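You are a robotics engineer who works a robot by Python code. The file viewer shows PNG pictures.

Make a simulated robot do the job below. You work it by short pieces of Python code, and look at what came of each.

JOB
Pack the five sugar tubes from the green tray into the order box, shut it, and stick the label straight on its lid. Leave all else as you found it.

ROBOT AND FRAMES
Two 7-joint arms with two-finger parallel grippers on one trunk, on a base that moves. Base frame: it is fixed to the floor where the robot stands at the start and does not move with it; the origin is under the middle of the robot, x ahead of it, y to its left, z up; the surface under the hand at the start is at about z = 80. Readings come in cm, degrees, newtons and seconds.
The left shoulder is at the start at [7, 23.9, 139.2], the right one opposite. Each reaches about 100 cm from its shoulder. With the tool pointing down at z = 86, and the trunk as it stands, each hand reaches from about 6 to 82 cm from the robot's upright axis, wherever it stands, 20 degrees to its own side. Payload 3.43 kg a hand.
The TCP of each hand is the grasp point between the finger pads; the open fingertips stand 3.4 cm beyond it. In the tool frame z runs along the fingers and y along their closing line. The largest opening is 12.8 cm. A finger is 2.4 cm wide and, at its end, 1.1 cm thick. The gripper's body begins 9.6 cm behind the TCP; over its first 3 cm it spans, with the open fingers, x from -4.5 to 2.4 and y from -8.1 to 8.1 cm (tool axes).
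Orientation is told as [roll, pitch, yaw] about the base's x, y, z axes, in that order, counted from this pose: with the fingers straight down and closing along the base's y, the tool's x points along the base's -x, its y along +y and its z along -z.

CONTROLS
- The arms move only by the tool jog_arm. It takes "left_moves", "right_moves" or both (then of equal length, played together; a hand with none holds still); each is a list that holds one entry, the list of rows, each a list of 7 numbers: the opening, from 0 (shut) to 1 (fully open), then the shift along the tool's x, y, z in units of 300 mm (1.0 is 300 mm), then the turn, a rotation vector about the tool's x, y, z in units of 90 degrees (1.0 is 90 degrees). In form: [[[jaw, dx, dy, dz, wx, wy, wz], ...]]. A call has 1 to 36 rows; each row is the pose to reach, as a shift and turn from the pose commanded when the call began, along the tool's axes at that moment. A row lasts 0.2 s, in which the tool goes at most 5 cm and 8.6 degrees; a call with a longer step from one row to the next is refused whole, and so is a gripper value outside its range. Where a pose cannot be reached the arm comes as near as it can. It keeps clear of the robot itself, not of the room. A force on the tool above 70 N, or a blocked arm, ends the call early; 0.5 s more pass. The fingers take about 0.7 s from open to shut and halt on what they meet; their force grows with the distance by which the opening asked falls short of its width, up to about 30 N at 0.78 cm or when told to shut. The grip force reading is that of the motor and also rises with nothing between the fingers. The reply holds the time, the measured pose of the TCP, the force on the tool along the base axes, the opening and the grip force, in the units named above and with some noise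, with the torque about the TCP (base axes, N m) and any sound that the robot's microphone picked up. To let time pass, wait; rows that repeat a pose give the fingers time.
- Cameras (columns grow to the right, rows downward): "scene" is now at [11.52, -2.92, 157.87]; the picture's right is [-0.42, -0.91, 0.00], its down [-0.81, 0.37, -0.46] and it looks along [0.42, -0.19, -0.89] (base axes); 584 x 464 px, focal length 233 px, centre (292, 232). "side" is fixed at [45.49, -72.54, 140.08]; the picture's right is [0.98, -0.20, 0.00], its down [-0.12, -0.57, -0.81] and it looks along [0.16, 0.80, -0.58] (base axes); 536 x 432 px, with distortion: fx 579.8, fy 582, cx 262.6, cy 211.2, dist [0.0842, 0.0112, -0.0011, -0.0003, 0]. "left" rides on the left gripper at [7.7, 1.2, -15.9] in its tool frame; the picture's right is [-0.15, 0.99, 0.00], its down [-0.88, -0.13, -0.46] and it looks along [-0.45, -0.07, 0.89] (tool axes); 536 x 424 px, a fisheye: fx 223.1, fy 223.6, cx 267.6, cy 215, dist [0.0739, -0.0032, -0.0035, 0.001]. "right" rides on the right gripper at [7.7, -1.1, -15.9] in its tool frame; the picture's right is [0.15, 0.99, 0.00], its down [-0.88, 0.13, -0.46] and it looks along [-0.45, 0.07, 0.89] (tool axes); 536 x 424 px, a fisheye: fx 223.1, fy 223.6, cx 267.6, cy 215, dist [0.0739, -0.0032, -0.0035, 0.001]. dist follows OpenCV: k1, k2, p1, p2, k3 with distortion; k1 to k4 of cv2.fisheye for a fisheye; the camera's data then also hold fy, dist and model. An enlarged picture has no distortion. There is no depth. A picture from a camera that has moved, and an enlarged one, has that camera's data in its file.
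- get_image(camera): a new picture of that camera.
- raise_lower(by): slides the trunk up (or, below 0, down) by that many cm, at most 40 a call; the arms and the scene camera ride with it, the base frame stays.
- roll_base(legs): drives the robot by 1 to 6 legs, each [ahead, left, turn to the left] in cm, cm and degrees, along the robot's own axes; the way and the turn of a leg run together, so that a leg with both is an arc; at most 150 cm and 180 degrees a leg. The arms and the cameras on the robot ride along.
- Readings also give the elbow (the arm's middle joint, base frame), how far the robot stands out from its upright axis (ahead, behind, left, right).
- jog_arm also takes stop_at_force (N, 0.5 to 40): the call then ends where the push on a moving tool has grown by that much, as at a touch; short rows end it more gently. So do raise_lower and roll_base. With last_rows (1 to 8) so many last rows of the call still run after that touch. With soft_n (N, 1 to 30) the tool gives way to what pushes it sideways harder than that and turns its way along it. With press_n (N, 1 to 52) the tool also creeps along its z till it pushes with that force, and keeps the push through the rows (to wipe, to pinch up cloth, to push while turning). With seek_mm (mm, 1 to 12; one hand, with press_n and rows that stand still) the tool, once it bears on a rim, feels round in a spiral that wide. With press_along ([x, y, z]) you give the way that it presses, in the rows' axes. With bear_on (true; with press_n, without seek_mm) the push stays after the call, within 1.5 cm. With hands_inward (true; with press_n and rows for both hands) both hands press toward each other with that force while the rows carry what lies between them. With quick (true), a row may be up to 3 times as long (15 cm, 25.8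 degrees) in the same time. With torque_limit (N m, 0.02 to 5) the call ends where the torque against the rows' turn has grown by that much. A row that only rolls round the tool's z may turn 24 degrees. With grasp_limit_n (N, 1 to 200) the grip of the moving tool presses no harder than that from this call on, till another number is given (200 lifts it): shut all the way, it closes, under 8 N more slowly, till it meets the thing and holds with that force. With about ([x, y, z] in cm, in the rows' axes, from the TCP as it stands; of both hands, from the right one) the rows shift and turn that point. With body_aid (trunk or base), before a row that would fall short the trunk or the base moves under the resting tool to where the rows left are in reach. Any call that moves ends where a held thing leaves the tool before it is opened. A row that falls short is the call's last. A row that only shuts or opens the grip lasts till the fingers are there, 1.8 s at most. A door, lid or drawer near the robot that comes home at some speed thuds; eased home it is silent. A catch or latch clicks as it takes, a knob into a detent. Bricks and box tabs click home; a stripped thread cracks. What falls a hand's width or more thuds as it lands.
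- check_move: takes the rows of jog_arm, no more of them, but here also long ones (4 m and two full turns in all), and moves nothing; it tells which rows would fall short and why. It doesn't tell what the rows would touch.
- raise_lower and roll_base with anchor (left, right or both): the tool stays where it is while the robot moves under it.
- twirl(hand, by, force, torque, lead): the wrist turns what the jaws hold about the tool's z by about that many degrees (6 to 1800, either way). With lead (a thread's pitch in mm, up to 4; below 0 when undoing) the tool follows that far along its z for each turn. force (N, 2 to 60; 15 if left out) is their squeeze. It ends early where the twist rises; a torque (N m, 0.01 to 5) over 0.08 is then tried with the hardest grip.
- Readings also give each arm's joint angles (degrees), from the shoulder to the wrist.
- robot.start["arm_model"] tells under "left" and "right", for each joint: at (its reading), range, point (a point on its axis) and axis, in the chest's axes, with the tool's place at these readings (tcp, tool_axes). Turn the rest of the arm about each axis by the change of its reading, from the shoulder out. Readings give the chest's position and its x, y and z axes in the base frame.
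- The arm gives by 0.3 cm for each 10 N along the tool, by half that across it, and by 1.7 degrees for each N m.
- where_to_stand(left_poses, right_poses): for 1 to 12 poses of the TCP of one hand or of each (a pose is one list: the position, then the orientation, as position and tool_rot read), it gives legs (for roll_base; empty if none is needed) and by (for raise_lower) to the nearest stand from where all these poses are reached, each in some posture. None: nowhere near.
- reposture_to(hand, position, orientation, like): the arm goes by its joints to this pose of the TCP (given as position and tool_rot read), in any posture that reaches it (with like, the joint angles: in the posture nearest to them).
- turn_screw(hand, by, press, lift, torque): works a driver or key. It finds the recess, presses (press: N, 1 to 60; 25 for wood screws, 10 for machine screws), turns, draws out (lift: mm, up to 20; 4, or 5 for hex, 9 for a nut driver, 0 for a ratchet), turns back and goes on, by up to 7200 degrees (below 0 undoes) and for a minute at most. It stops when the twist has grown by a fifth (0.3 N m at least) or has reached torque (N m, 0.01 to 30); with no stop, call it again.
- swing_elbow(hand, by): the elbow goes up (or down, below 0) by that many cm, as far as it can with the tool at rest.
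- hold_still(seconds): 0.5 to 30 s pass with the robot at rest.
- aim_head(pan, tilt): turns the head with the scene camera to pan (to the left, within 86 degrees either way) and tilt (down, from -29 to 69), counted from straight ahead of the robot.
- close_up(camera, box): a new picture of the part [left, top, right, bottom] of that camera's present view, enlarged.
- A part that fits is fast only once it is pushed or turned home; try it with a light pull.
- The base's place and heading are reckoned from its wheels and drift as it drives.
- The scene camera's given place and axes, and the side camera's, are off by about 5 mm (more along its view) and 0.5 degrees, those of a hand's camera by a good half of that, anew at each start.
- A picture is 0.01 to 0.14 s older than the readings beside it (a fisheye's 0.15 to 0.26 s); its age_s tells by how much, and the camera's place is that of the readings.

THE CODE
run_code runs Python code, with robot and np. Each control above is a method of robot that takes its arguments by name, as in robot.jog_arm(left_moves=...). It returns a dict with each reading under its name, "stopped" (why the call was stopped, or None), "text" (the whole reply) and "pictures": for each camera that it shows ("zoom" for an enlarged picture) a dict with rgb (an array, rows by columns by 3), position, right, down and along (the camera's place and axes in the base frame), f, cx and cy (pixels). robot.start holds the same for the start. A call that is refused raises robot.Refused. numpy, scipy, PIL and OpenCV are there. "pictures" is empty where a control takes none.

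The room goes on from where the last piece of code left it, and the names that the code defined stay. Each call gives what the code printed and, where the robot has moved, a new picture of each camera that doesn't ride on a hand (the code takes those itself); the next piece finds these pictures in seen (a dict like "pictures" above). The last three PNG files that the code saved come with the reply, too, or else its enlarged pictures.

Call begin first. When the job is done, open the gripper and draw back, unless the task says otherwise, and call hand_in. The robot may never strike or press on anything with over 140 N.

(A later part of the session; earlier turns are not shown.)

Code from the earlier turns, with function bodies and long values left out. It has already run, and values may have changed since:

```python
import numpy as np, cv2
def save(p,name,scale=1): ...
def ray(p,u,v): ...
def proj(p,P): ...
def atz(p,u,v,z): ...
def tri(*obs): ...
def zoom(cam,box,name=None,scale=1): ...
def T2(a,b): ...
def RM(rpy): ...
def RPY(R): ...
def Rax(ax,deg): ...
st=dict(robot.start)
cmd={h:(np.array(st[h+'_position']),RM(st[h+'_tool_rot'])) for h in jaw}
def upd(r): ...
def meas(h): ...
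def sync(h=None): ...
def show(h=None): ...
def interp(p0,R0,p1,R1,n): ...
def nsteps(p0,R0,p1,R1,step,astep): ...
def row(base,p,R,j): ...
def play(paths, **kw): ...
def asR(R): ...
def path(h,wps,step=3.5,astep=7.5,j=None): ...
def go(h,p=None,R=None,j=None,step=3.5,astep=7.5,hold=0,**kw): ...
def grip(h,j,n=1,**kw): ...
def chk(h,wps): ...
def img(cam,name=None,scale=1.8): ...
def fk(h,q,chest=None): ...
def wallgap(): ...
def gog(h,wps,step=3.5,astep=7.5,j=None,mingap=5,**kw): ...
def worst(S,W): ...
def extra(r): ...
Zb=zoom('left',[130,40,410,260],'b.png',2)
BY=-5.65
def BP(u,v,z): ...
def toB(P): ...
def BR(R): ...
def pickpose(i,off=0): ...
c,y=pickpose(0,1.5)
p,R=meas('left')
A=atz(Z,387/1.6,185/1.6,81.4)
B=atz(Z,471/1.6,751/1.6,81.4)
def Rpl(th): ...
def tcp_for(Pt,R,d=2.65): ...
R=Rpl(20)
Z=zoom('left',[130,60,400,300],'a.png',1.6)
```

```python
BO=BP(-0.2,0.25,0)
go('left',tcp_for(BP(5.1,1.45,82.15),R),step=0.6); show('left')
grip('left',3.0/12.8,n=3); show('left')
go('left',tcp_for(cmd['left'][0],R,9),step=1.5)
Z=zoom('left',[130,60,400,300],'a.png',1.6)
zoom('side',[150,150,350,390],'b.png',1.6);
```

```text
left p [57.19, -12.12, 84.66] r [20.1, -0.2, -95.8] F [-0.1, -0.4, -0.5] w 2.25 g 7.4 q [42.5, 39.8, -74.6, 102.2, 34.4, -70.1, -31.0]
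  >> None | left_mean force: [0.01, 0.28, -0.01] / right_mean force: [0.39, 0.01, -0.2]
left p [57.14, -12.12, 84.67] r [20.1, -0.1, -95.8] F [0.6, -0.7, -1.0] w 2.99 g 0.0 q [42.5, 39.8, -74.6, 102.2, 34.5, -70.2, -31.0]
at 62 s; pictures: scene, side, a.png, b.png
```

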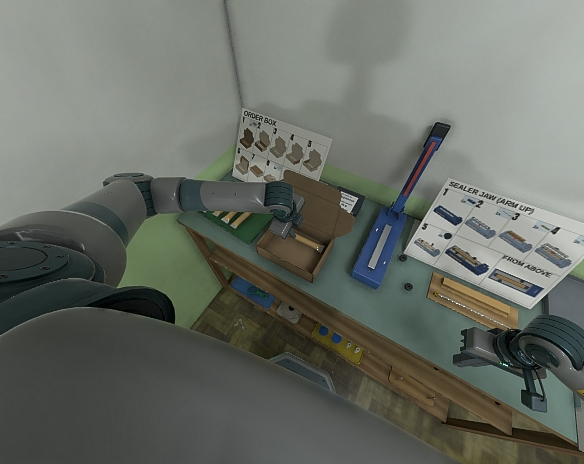

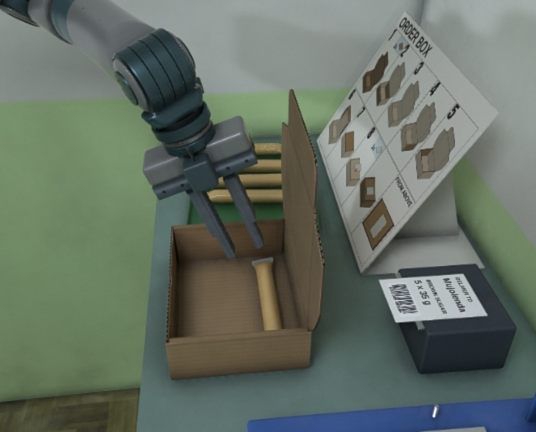

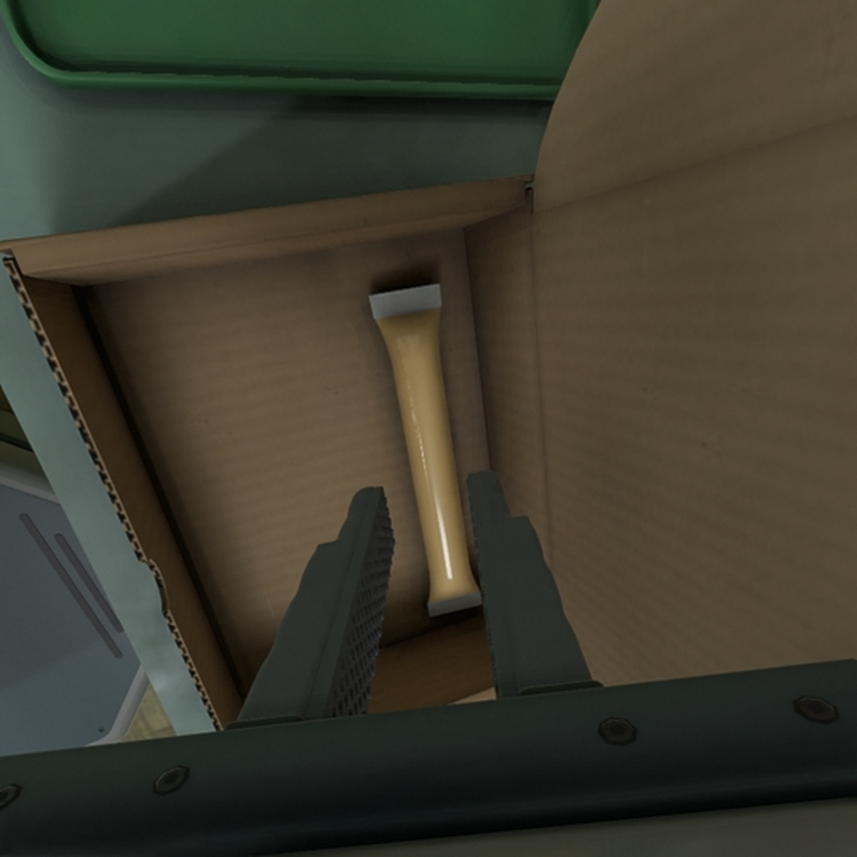

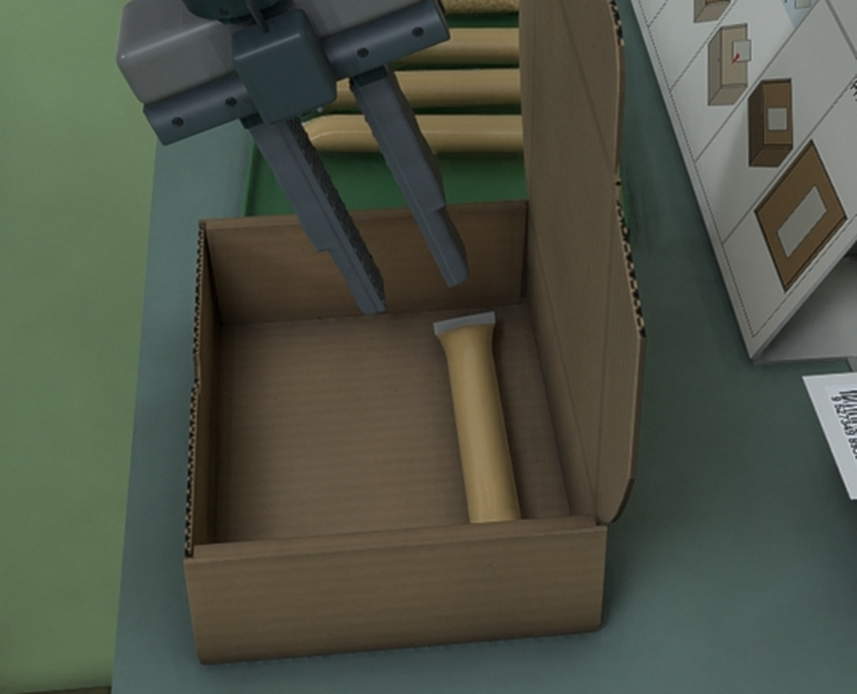

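```python
def nudge(u0,u1,th=20,v=0):
    R=Rpl(th)
    gog('left',[(tcp_for(BP(u0,v,86),R,3.4),R)],j=0.0)
    grip('left',0)
    go('left',tcp_for(BP(u0,v,81.15),R,3.4),step=1.2)
    go('left',tcp_for(BP(u1,v,81.15),R,3.4),step=0.5); show('left')
    go('left',tcp_for(BP(u1-0.8,v,81.4),R,3.4),step=1)
    gog('left',[(tcp_for(BP(u1-2.5,v,89),R,3.4),R)],step=2)
def extra(r):
    ks=set(robot.start.keys())
    out=[l for l in r['text'].split('\n') if l.split(':')[0] not in ks and 'joints allow a turn' not in l and not l.startswith('stops so far') and 'mean force' not in l]
    if out or r['stopped']: print('  >>',r['stopped'],'|',' / '.join(o for o in out if o!=r['stopped']))
nudge(1.5,4.3)
zoom('side',[150,150,350,390],'b.png',1.6);
def hover(i):
    c,y=pickpose(i,0); c=c+[0.05,0.45,0]
    gog('left',[(BP(-3,2,95),[0,0,-90+BY]),([50,4,95],[0,0,-30]),([c[0]-4,c[1]+1,94],[0,0,y]),([c[0],c[1],86.8],None)],j=4.3/12.8)
    robot.hold_still(seconds=0.5); show('left'); print(wallgap())
    Z=zoom('left',[170,90,370,270],'a.png',1.6); p,R=meas('left'); print('aim px',proj(Z,[p[0],p[1],81.4])*1.6-[8,0])
    return c,y
c,y=hover(1)
```

```text
left p [55.89, -13.57, 84.4] r [20.0, 0.2, -95.8] F [0.2, 0.9, -0.5] w 0.0 g 0.0 q [42.2, 38.8, -75.6, 103.9, 32.7, -71.9, -28.7]
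left p [60.08, 12.26, 86.88] r [0.1, 0.0, -12.5] F [0.9, -0.2, -0.3] w 4.32 g 0.1 q [44.1, 48.9, -57.8, 76.5, 63.3, -78.6, 9.4]
11.888750000000005
aim px [404.78 479.96]
at 82 s; pictures: scene, side, b.png, a.png
```

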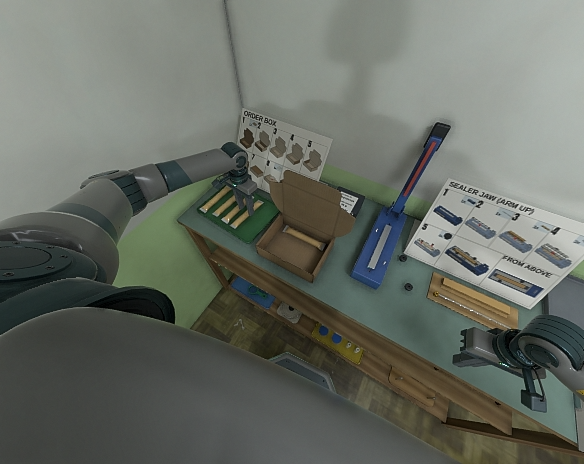

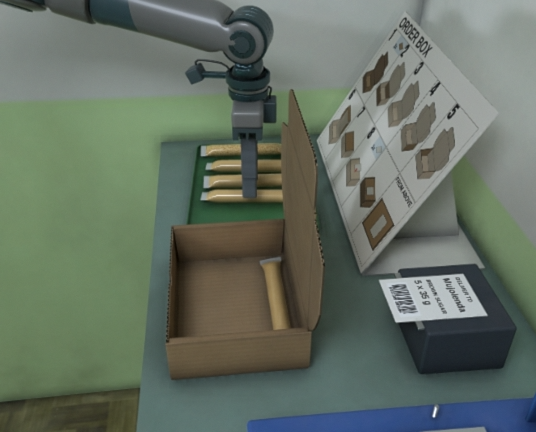

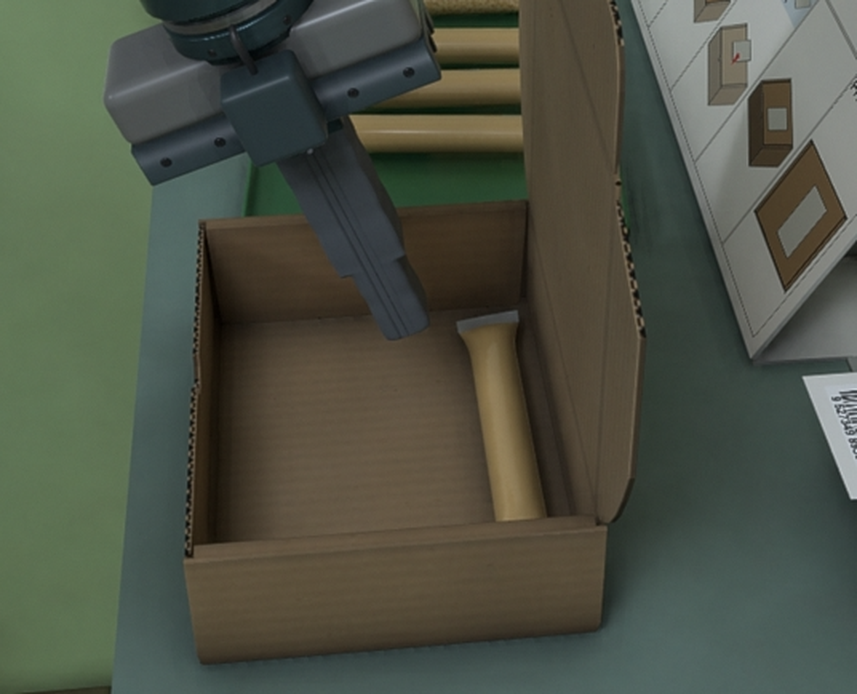

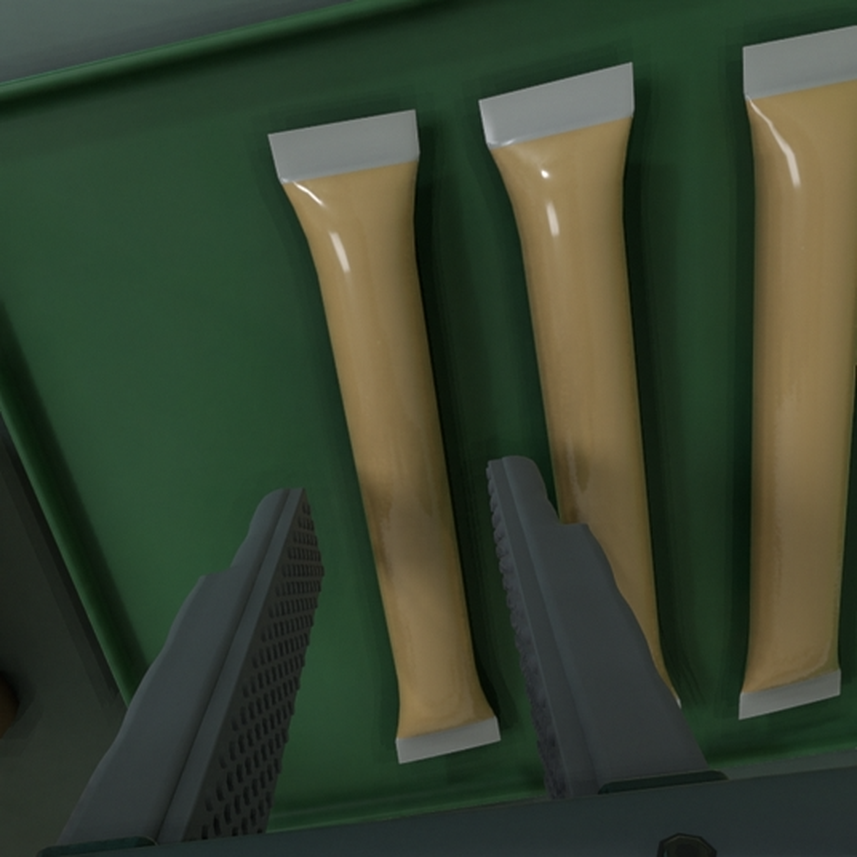

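```python
def pick(c,y):
    go('left',[c[0],c[1],84.15],[0,0,y],step=0.8)
    grip('left',0,grasp_limit_n=8); show('left')
    assert 1.9<st['left_gripper_width']<2.8
    gog('left',[([c[0]-1,c[1],88],None),([50,min(c[1],14)-3,95],None)],step=2.5)
    gog('left',[([49.5,0,95],[0,0,-60]),(BP(-3,0,95),[0,0,-90+BY])],step=2.5); show('left')
    assert 1.9<st['left_gripper_width']<2.8
def place(u,th,z,v=0):
    R=Rpl(th)
    gog('left',[(tcp_for(BP(u-np.tan(np.radians(th))*6,v,88.5),R),R),(tcp_for(BP(u,v,83.3),R),R)],step=2)
    go('left',tcp_for(BP(u,v,z),R),step=0.6); show('left')
    grip('left',3.0/12.8,n=3)
    go('left',tcp_for(cmd['left'][0],R,6),step=1.5)
pick(c,y); place(2.0,12,81.95)
nudge(-1.6,1.4,th=15)
zoom('left',[130,60,400,300],'c.png',1.6)
zoom('side',[150,150,350,390],'b.png',1.6);
c,y=hover(2)
```

```text
left p [60.14, 12.29, 84.28] r [-0.1, 0.2, -12.6] F [-0.7, -0.3, 0.1] w 2.26 g 8.5 q [42.9, 47.2, -58.0, 72.8, 62.6, -76.1, 7.6]
left p [49.76, -13.17, 95.25] r [0.0, -0.1, -95.8] F [-0.4, 0.4, -1.0] w 2.27 g 8.3 q [50.9, 40.7, -70.8, 113.2, 60.3, -93.7, -29.2]
left p [54.32, -13.54, 84.7] r [12.2, 0.2, -95.7] F [0.2, -1.1, -0.6] w 2.27 g 8.3 q [43.9, 38.1, -75.4, 102.5, 41.5, -76.2, -31.6]
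left p [53.39, -13.27, 84.4] r [15.0, -0.1, -95.7] F [-0.1, -0.2, 0.8] w 0.0 g 0.1 q [41.9, 39.6, -75.3, 105.6, 37.4, -75.0, -29.4]
left p [61.21, 17.4, 86.8] r [0.0, 0.2, -9.4] F [0.0, -0.7, 0.6] w 4.35 g 0.1 q [44.8, 49.3, -55.6, 68.4, 64.9, -77.6, 3.7]
11.3843
aim px [406.25 488.7 ]
at 124 s; pictures: scene, side, c.png, b.png, a.png
```

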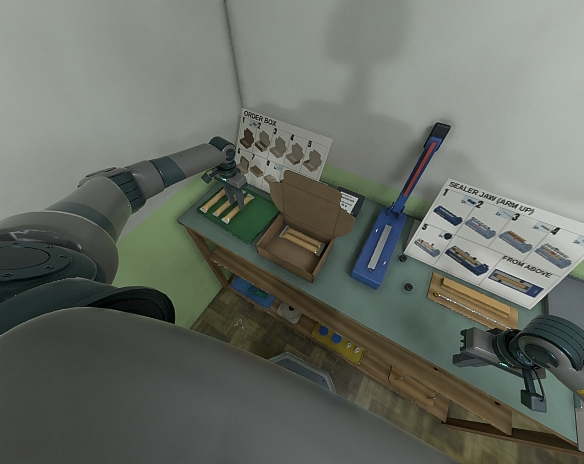

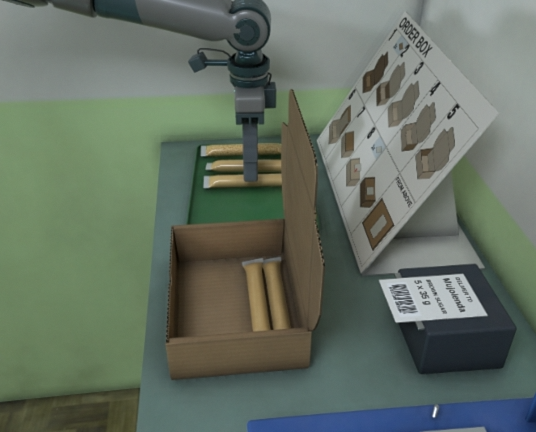

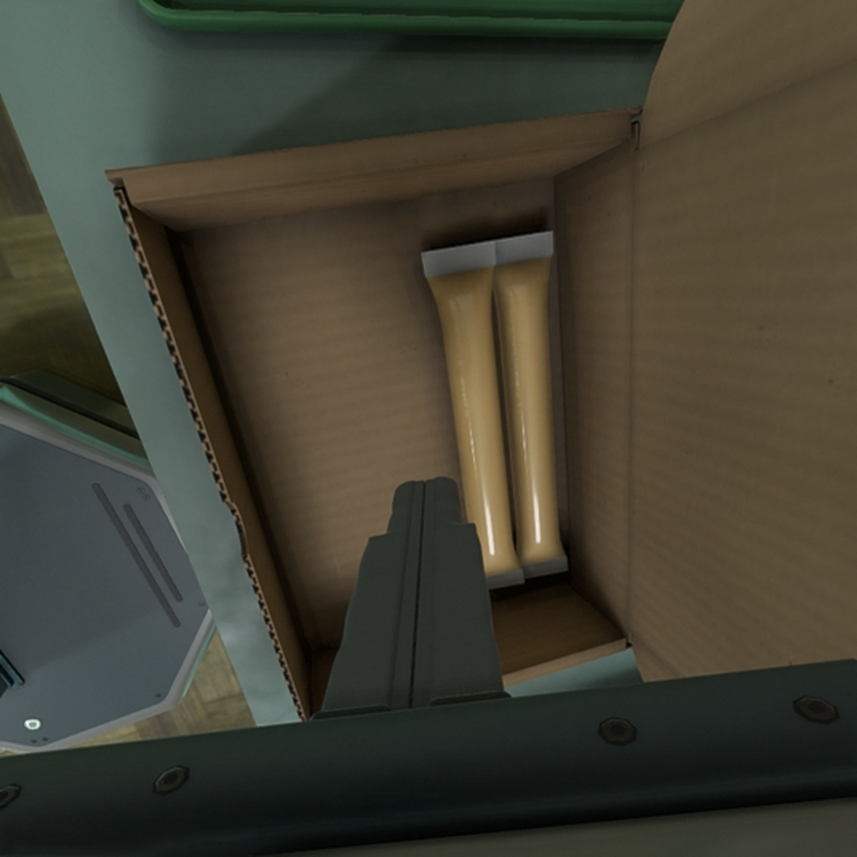

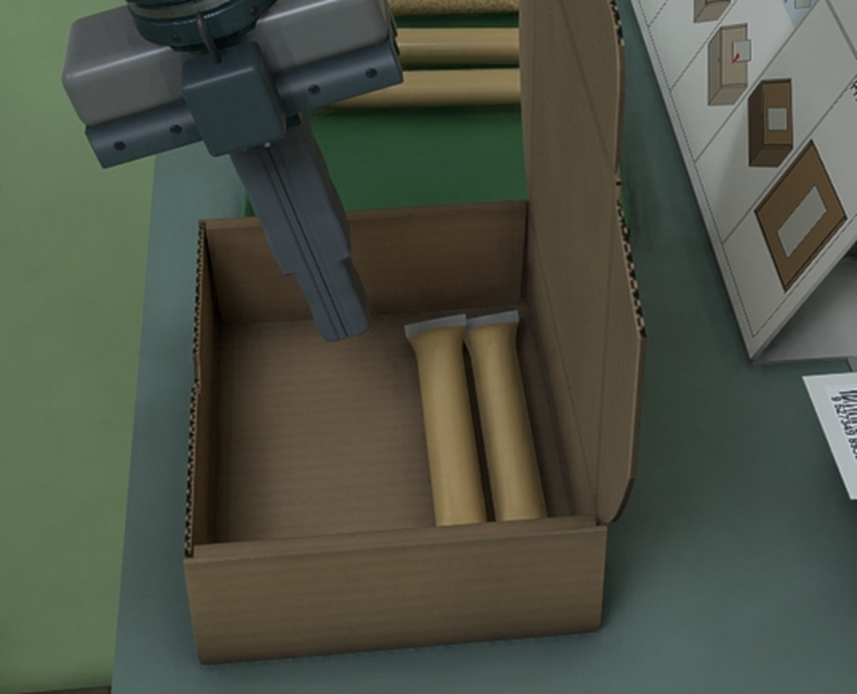

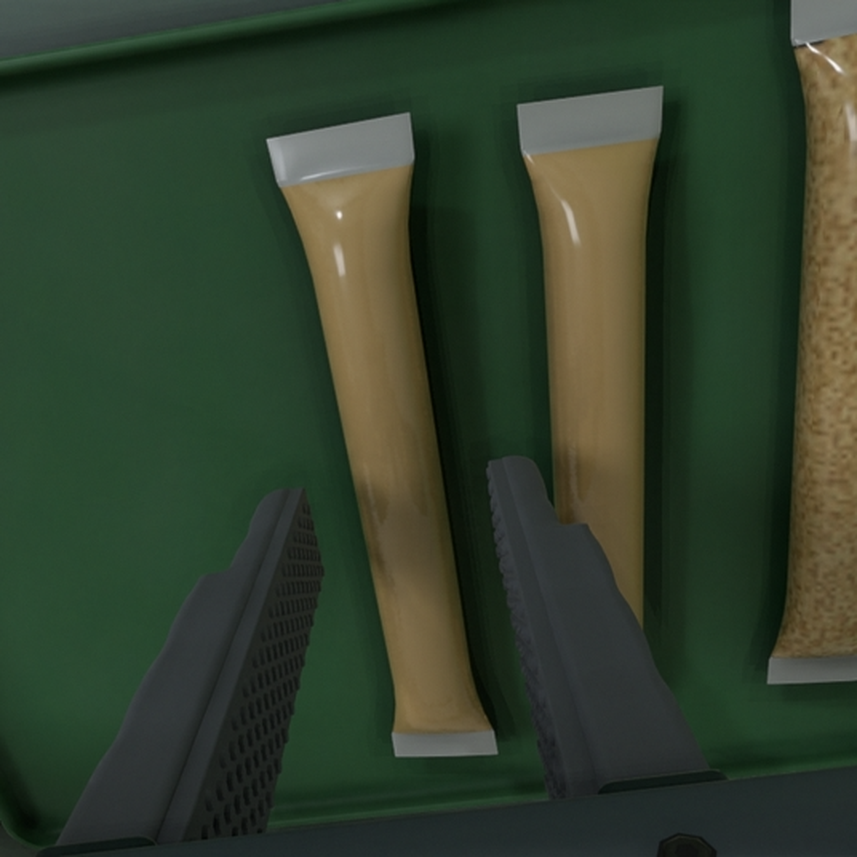

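```python
pick(c,y); place(-0.8,12,81.95)
nudge(-4.2,-1.35,th=10)
zoom('left',[130,60,400,300],'c.png',1.3)
c,y=hover(3)
```

```text
left p [61.22, 17.31, 84.14] r [-0.2, -0.3, -9.5] F [0.0, -0.1, -0.3] w 2.31 g 7.5 q [43.4, 47.5, -55.6, 64.9, 64.3, -74.7, 1.9]
left p [49.74, -13.03, 95.08] r [-0.3, 0.1, -95.7] F [0.4, 0.1, 0.3] w 2.31 g 8.0 q [51.3, 40.9, -71.2, 113.3, 60.7, -93.6, -29.1]
left p [51.39, -13.13, 84.79] r [12.1, 0.1, -95.7] F [-0.6, -0.5, 0.0] w 2.31 g 7.9 q [41.9, 40.1, -75.4, 107.6, 39.7, -77.7, -29.0]
left p [50.92, -13.17, 84.56] r [10.1, -0.1, -95.6] F [-0.5, 0.2, 0.6] w 0.0 g 0.1 q [41.7, 39.9, -74.9, 107.1, 41.6, -78.6, -29.8]
left p [62.32, 22.55, 86.84] r [-0.3, 0.2, -11.2] F [0.7, 0.8, -0.1] w 4.26 g 0.1 q [46.8, 48.6, -54.2, 58.0, 66.7, -76.5, -7.8]
11.7076
aim px [409.63 481.6 ]
at 170 s; pictures: scene, side, c.png, a.png
```

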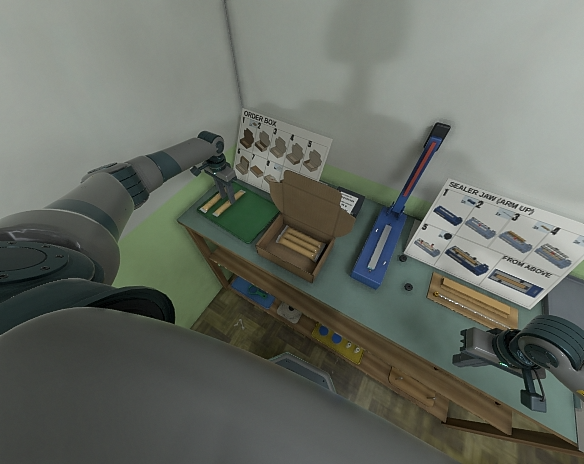

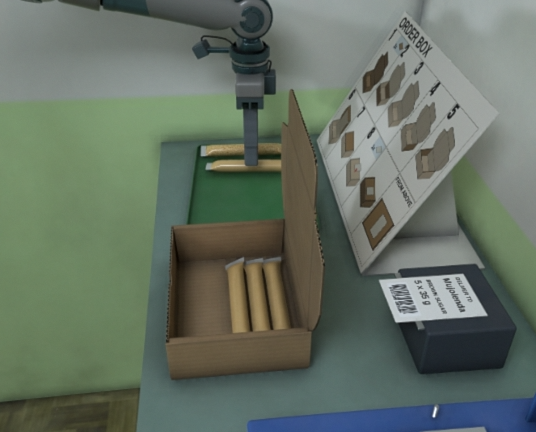

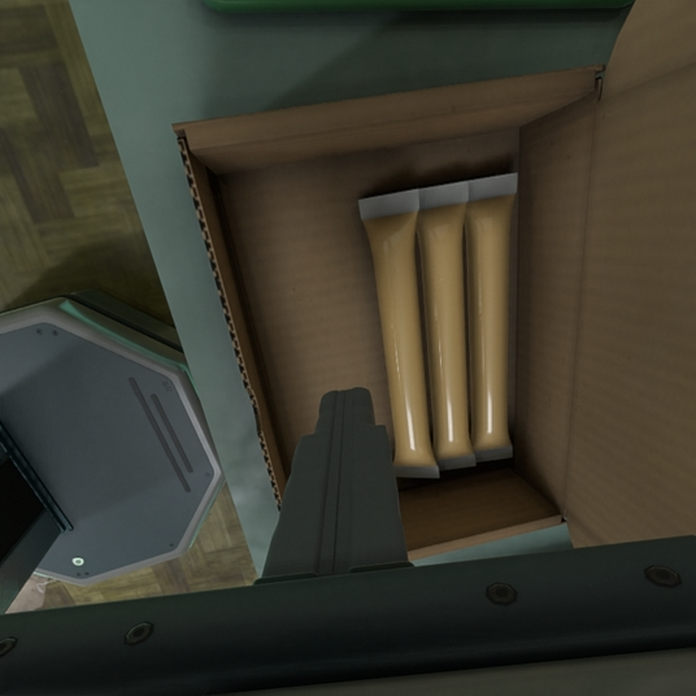

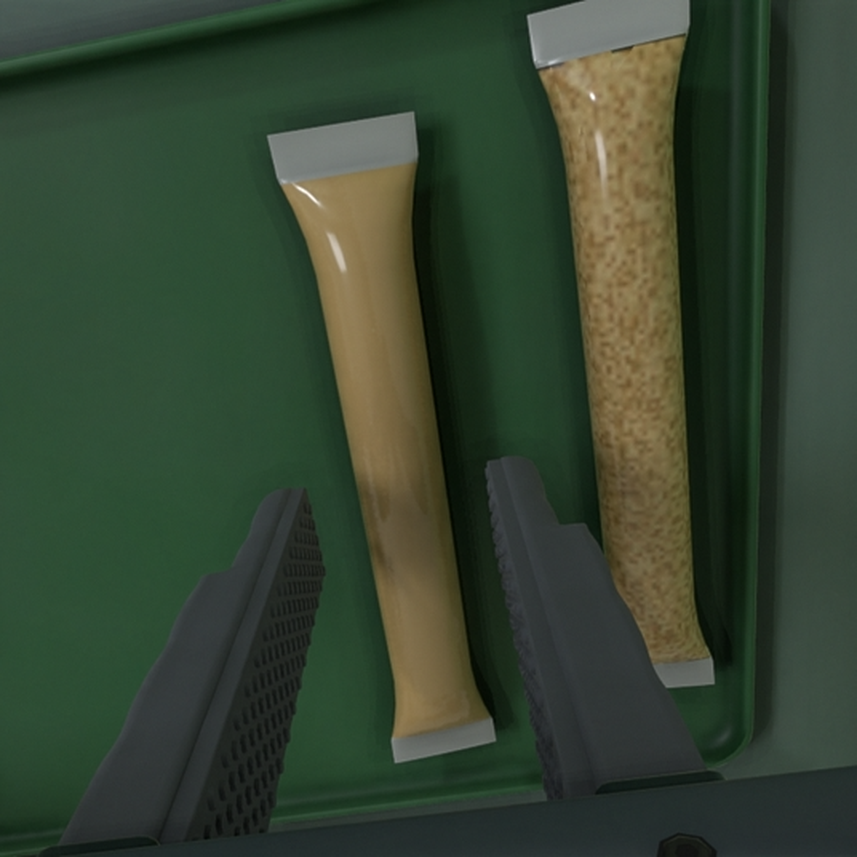

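```python
pick(c,y); place(-3.3,10,81.9)
nudge(-6.2,-4.1,th=0)
Z=zoom('left',[130,60,400,300],'c.png',1.3)
c,y=pickpose(4,0); c=c+[0.05,0.45,0]
gog('left',[(BP(-3,2,95),[0,0,-90+BY]),([50,4,95],[0,0,-30]),([57,22,93],[0,0,y]),([c[0]-0.5,c[1]-2.5,88],None)],j=3.4/12.8)
robot.hold_still(seconds=0.5); show('left'); print(wallgap())
Z5=zoom('left',[170,90,370,270],'a.png',1.6)
```

```text
left p [62.26, 22.47, 84.25] r [0.0, -0.1, -11.2] F [0.9, 0.8, 1.4] w 2.27 g 8.2 q [45.8, 46.4, -54.3, 54.0, 65.8, -73.8, -9.6]
left p [49.77, -12.99, 95.06] r [0.1, -0.1, -95.7] F [0.2, -1.3, -0.3] w 2.27 g 8.4 q [50.6, 41.0, -70.5, 113.5, 60.2, -93.7, -29.3]
left p [49.23, -12.78, 84.71] r [10.2, -0.2, -95.7] F [-0.2, -0.4, -0.5] w 2.27 g 8.2 q [40.4, 41.2, -75.1, 110.0, 40.3, -79.1, -28.3]
left p [48.76, -12.94, 84.67] r [0.0, -0.1, -95.7] F [0.2, -0.1, 0.8] w 0.0 g 0.1 q [42.9, 38.7, -74.0, 104.3, 51.7, -83.9, -33.2]
left p [61.59, 26.55, 88.13] r [-0.3, 0.1, -9.1] F [0.3, 0.5, -0.7] w 3.4 g 0.1 q [47.3, 50.5, -52.9, 54.6, 68.0, -76.8, -11.0]
10.819250000000004
at 217 s; pictures: scene, side, c.png, a.png
```

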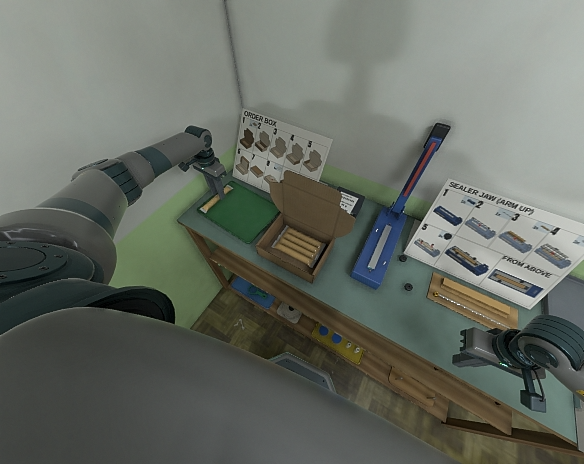

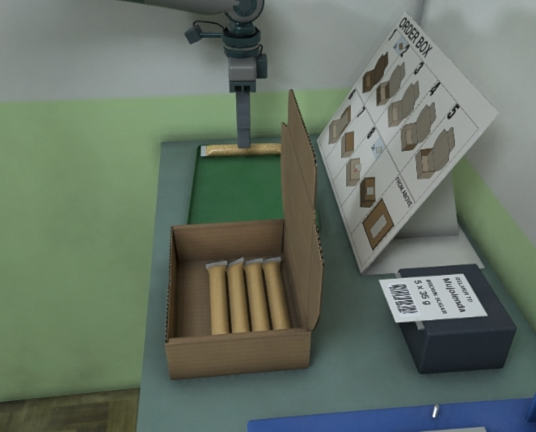

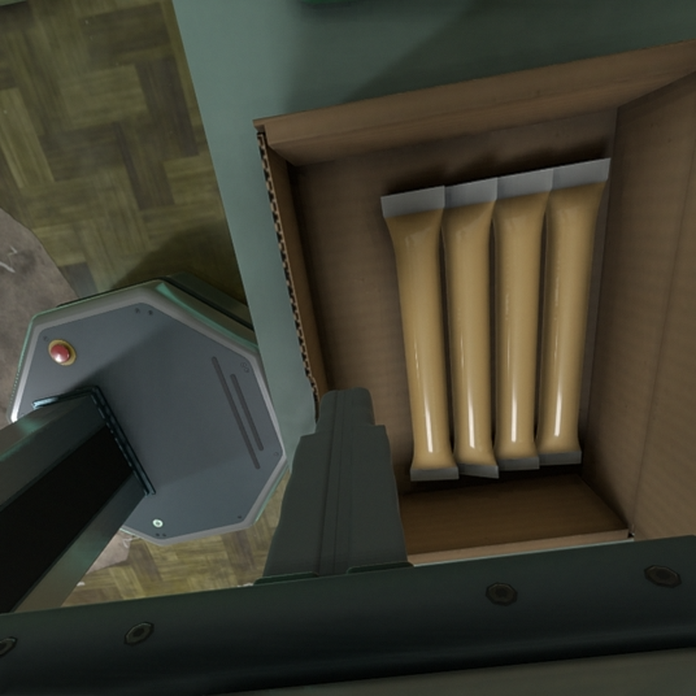

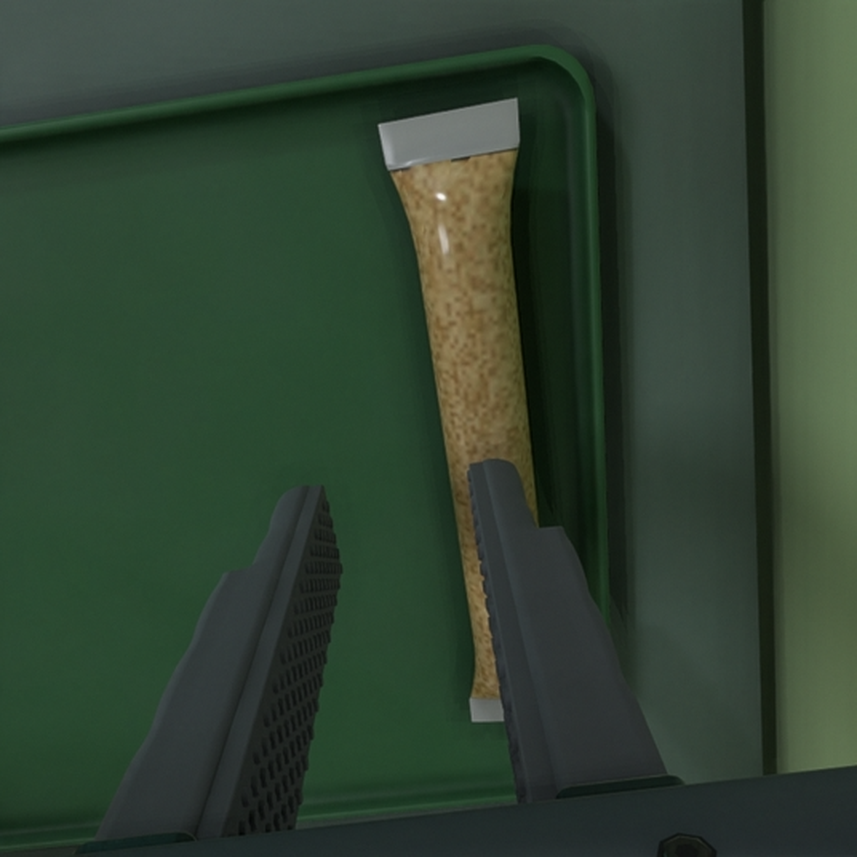

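```python
A=atz(Z5,(448+8)/1.6,111/1.6,81.4); M=atz(Z5,(494+8)/1.6,460/1.6,81.4); print(A,M,c, atz(Z5,(593+8)/1.6,460/1.6,81.4), 'wall',atz(Z5,(765+8)/1.6,460/1.6,80))
d=M-A; y5=np.degrees(np.arctan2(d[1],d[0])); c5=A+d/np.linalg.norm(d)*9; print(c5,y5)
R5=Rax([0,0,1],y5)@RM([6,0,0]); print(R5[:,2])
gog('left',[(tcp_for(c5+[0,-0.25,3.0],R5,2.55),R5)],j=3.2/12.8,step=1.5); robot.hold_still(seconds=0.5); show('left')
Z=zoom('left',[170,90,370,270],'a.png',1.6); p,R=meas('left'); print('aim px',proj(Z,p+R@np.array([0,0,5.55]))*1.6-[8,0])
```

```text
[53.19 30.12 81.4 ] [61.89 28.93 81.4 ] [62.13 29.12 81.4 ] [62.75 31.63 81.4 ] wall [64.86 36.76 80.  ]
[62.11 28.9  81.4 ] -7.766002633447859
[ 0.01  0.1  -0.99]
left p [61.93, 28.35, 86.98] r [6.1, -0.1, -7.9] F [0.2, -0.5, -0.5] w 3.21 g 0.0 q [47.2, 49.9, -54.6, 54.2, 62.2, -74.1, -7.6]
aim px [404.46 479.35]
at 221 s; pictures: scene, side, a.png
```

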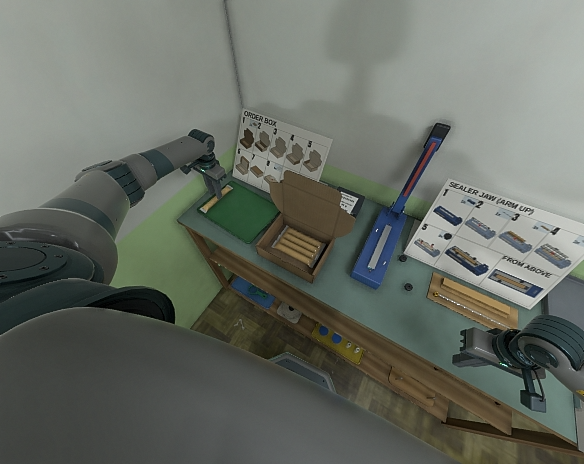

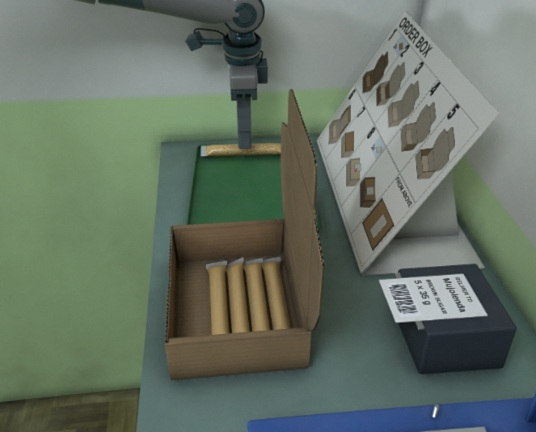

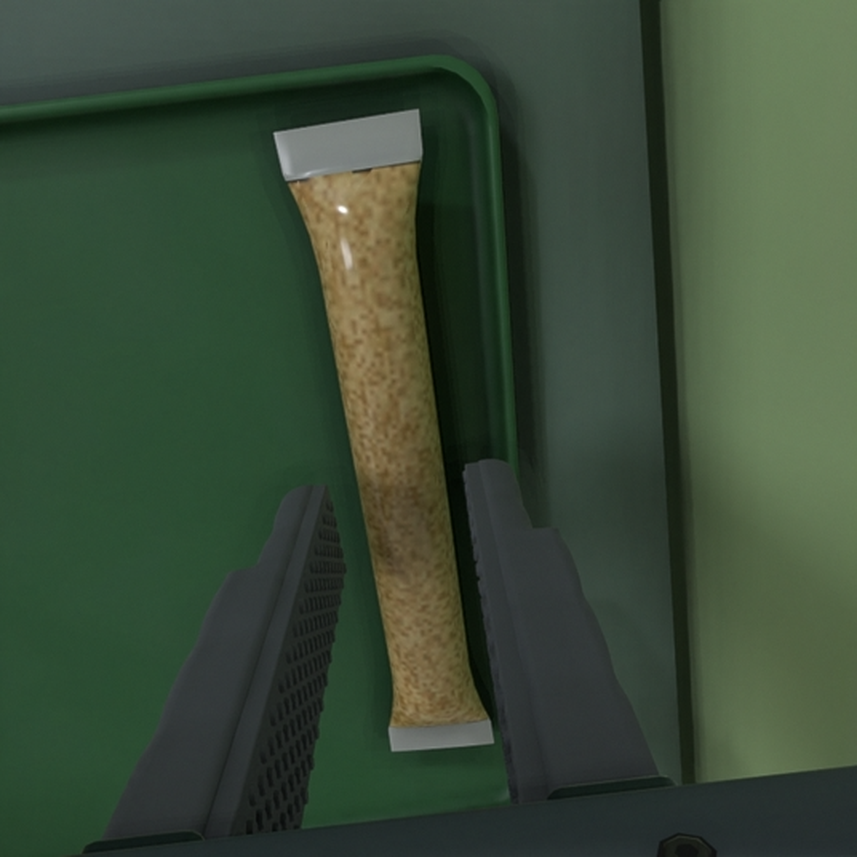

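```python
r=go('left',tcp_for(c5+[0,-0.03,0],R5,2.75),step=0.5,stop_at_force=3); show('left')
grip('left',0,grasp_limit_n=8); show('left')
assert 1.9<st['left_gripper_width']<2.8
gog('left',[(cmd['left'][0]+[-0.5,-0.8,4],None),([52,12,95],[0,0,y5])],step=2.5)
gog('left',[([49.5,0,95],[0,0,-60]),(BP(-4,0,95),[0,0,-90+BY])],step=2.5); show('left')
R=Rpl(3)
gog('left',[(tcp_for(BP(-4.6,0,86),R),R)],step=2); robot.hold_still(seconds=0.5)
Z=zoom('left',[130,60,400,300],'a.png',1.6)
zoom('side',[150,150,350,390],'b.png',1.6);
```

```text
left p [61.95, 28.63, 84.16] r [6.1, -0.1, -7.9] F [0.7, 0.3, -1.3] w 3.21 g 0.0 q [46.5, 47.3, -54.5, 48.7, 61.8, -71.0, -10.2]
left p [62.0, 28.63, 84.2] r [6.0, 0.0, -7.9] F [0.3, 0.2, 0.2] w 2.28 g 7.0 q [46.6, 47.1, -54.5, 48.4, 61.8, -71.2, -10.4]
  !! off left [-0.39 -0.1   0.33]
left p [48.61, -12.99, 95.33] r [0.2, 0.1, -95.7] F [0.1, 0.4, -0.6] w 2.28 g 7.2 q [49.9, 41.3, -70.2, 115.4, 59.6, -94.5, -28.0]
at 243 s; pictures: scene, side, a.png, b.png
```

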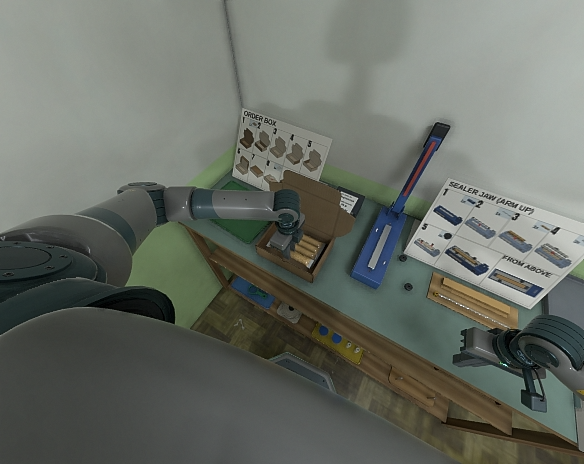

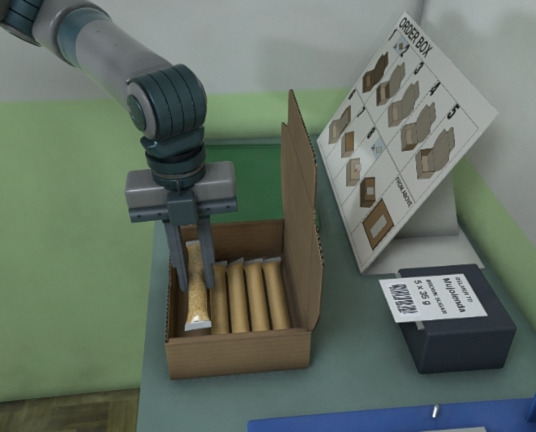

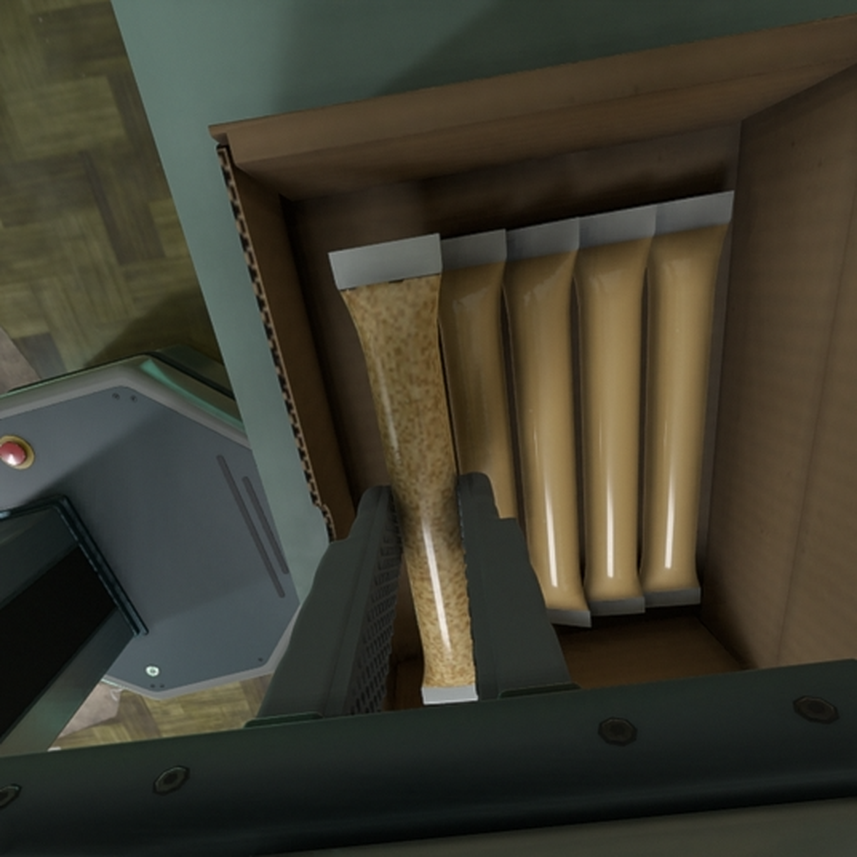

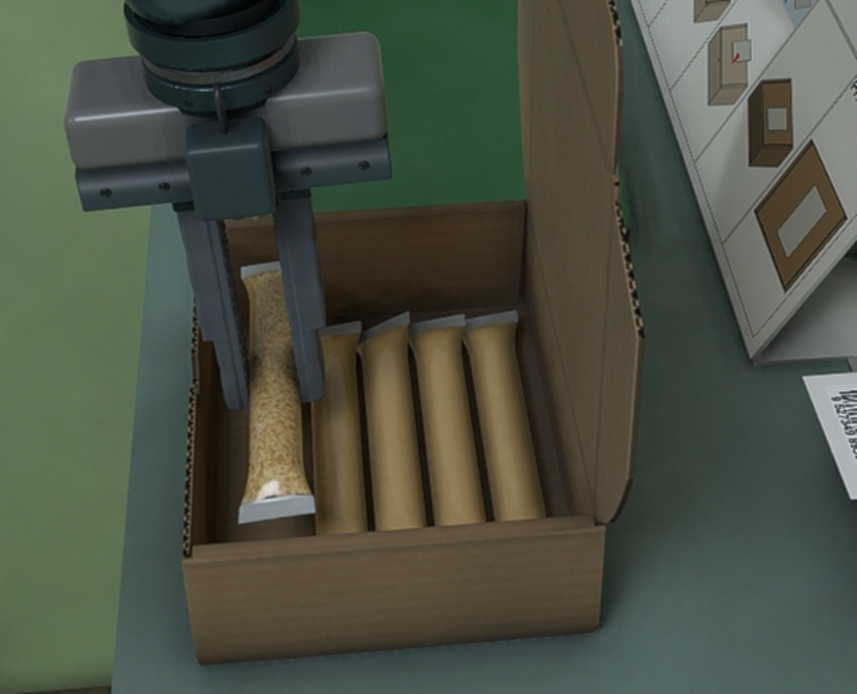

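```python
r=go('left',tcp_for(BP(-4.6,0,83.2),R),step=0.5,stop_at_force=2.5); show('left')
grip('left',2.9/12.8,n=4)
go('left',tcp_for(cmd['left'][0],R,8),step=1.5); robot.hold_still(seconds=0.5)
Z=zoom('left',[130,60,400,300],'a.png',1.6)
zoom('side',[150,150,350,390],'b.png',1.6);
```

```text
left p [48.16, -12.83, 85.9] r [3.2, -0.1, -95.8] F [-0.7, -0.2, -0.3] w 2.28 g 7.6 q [42.4, 40.5, -73.8, 109.2, 48.7, -84.1, -30.5]
at 248 s; pictures: scene, side, a.png, b.png
```

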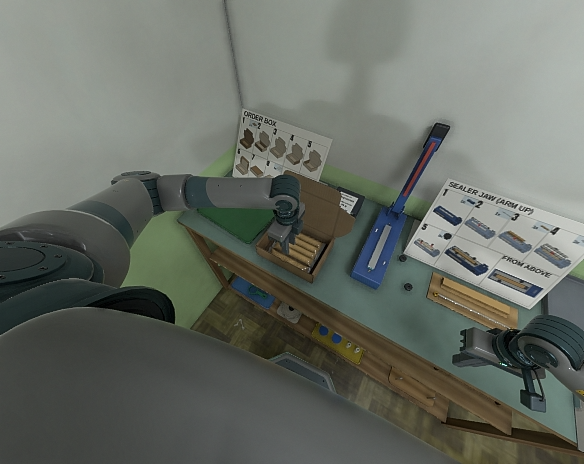

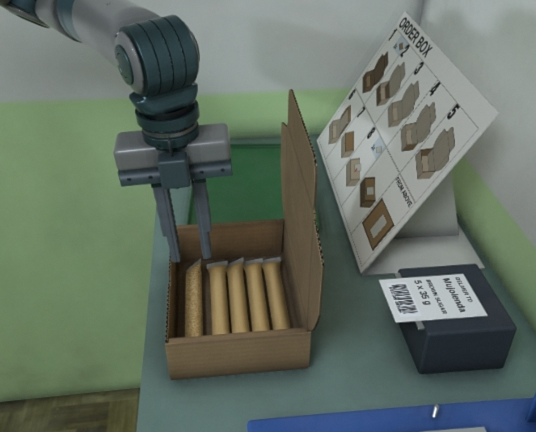

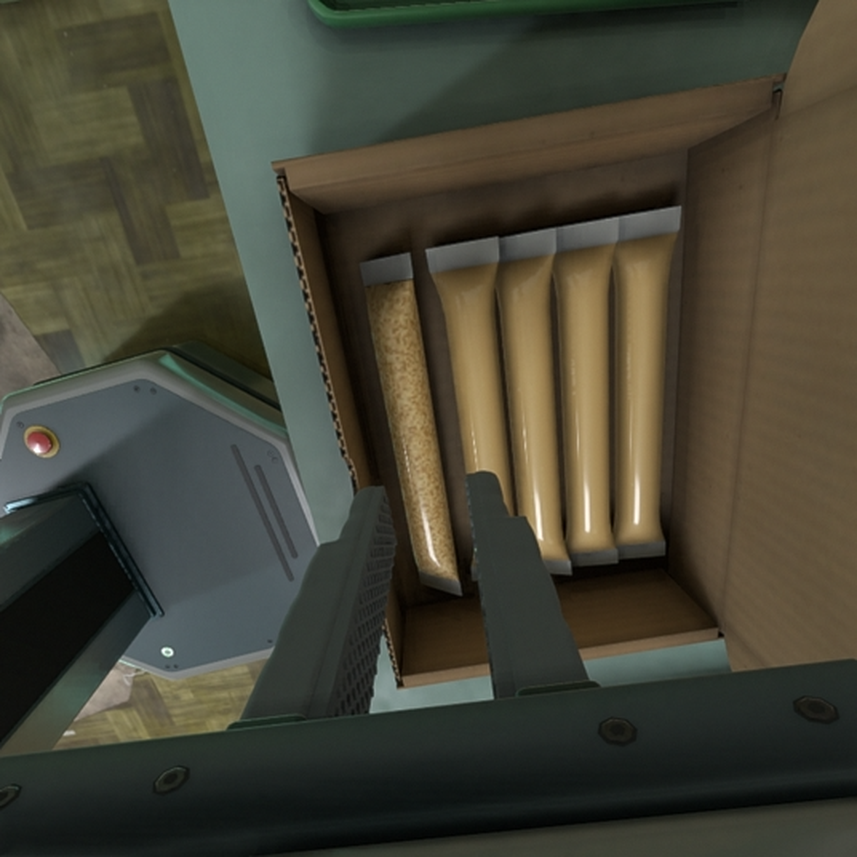

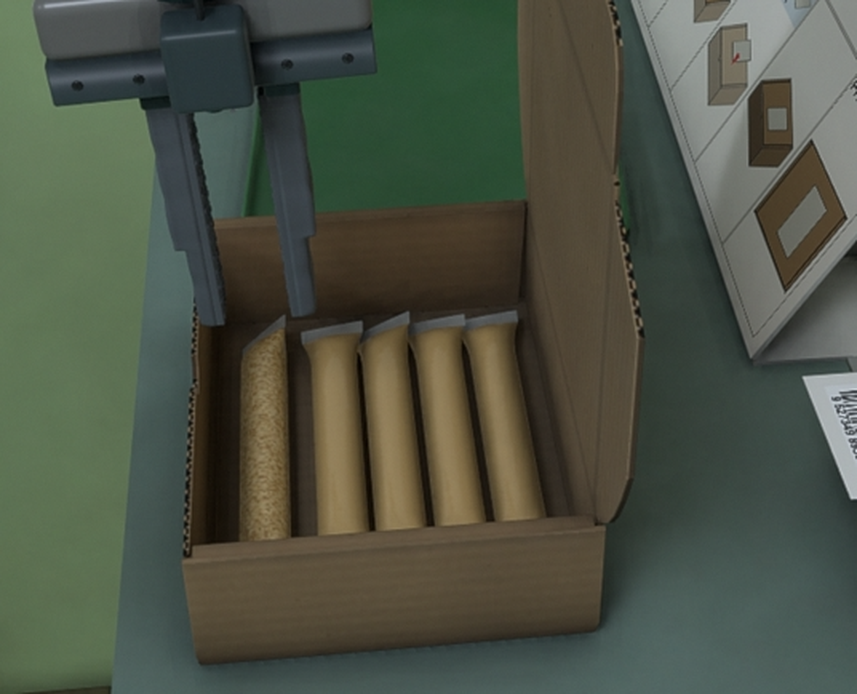

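```python
print([toB(atz(Z,u/1.6,v/1.6,81.45)) for u,v in [(410,420),(478,420),(540,420),(590,420),(642,420)]], [toB(atz(Z,u/1.6,v/1.6,86.8)) for u,v in [(272,162),(785,74),(720,638),(398,687)]])
R=Rpl(0)
grip('left',0)
go('left',BP(-6.2,0,87.0),R,step=1.5)
r=go('left',BP(-6.2,0,85.3),R,step=0.2,stop_at_force=1.5); show('left')
z=cmd['left'][0][2]
r=go('left',BP(-4.0,0,z),R,step=0.25,press_n=1.5); show('left')
go('left',BP(-4.0,0,92),R,step=1.5); robot.hold_still(seconds=0.5)
Z=zoom('left',[130,60,400,300],'a.png',1.6)
zoom('side',[150,150,350,390],'b.png',1.6);
```

```text
[array([-6.1 ,  1.24, 81.45]), array([-2.6 ,  0.67, 81.45]), array([ 0.63,  0.14, 81.45]), array([ 3.26, -0.29, 81.45]), array([ 6.03, -0.74, 81.45])] [array([-9.08, 11.91, 86.8 ]), array([ 8.57, 11.88, 86.8 ]), array([  8.34, -11.57,  86.8 ]), array([ -9.02, -11.55,  86.8 ])]
  >> stopped in row 8 (left hand): the force on the tool changed by as much as was asked; the commanded pose now lies on the row's line, as far along as the tool got | 
left p [46.54, -12.68, 85.99] r [0.2, 0.0, -95.7] F [0.3, -0.2, 1.4] w 0.01 g 10.1 q [42.6, 40.8, -74.5, 109.7, 51.3, -85.3, -30.2]
left p [48.97, -12.97, 86.02] r [0.1, 0.0, -95.7] F [-0.2, -0.9, 2.6] w 0.01 g 9.8 q [44.2, 39.1, -73.9, 105.6, 52.7, -85.0, -32.7]
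at 257 s; pictures: scene, side, a.png, b.png
```

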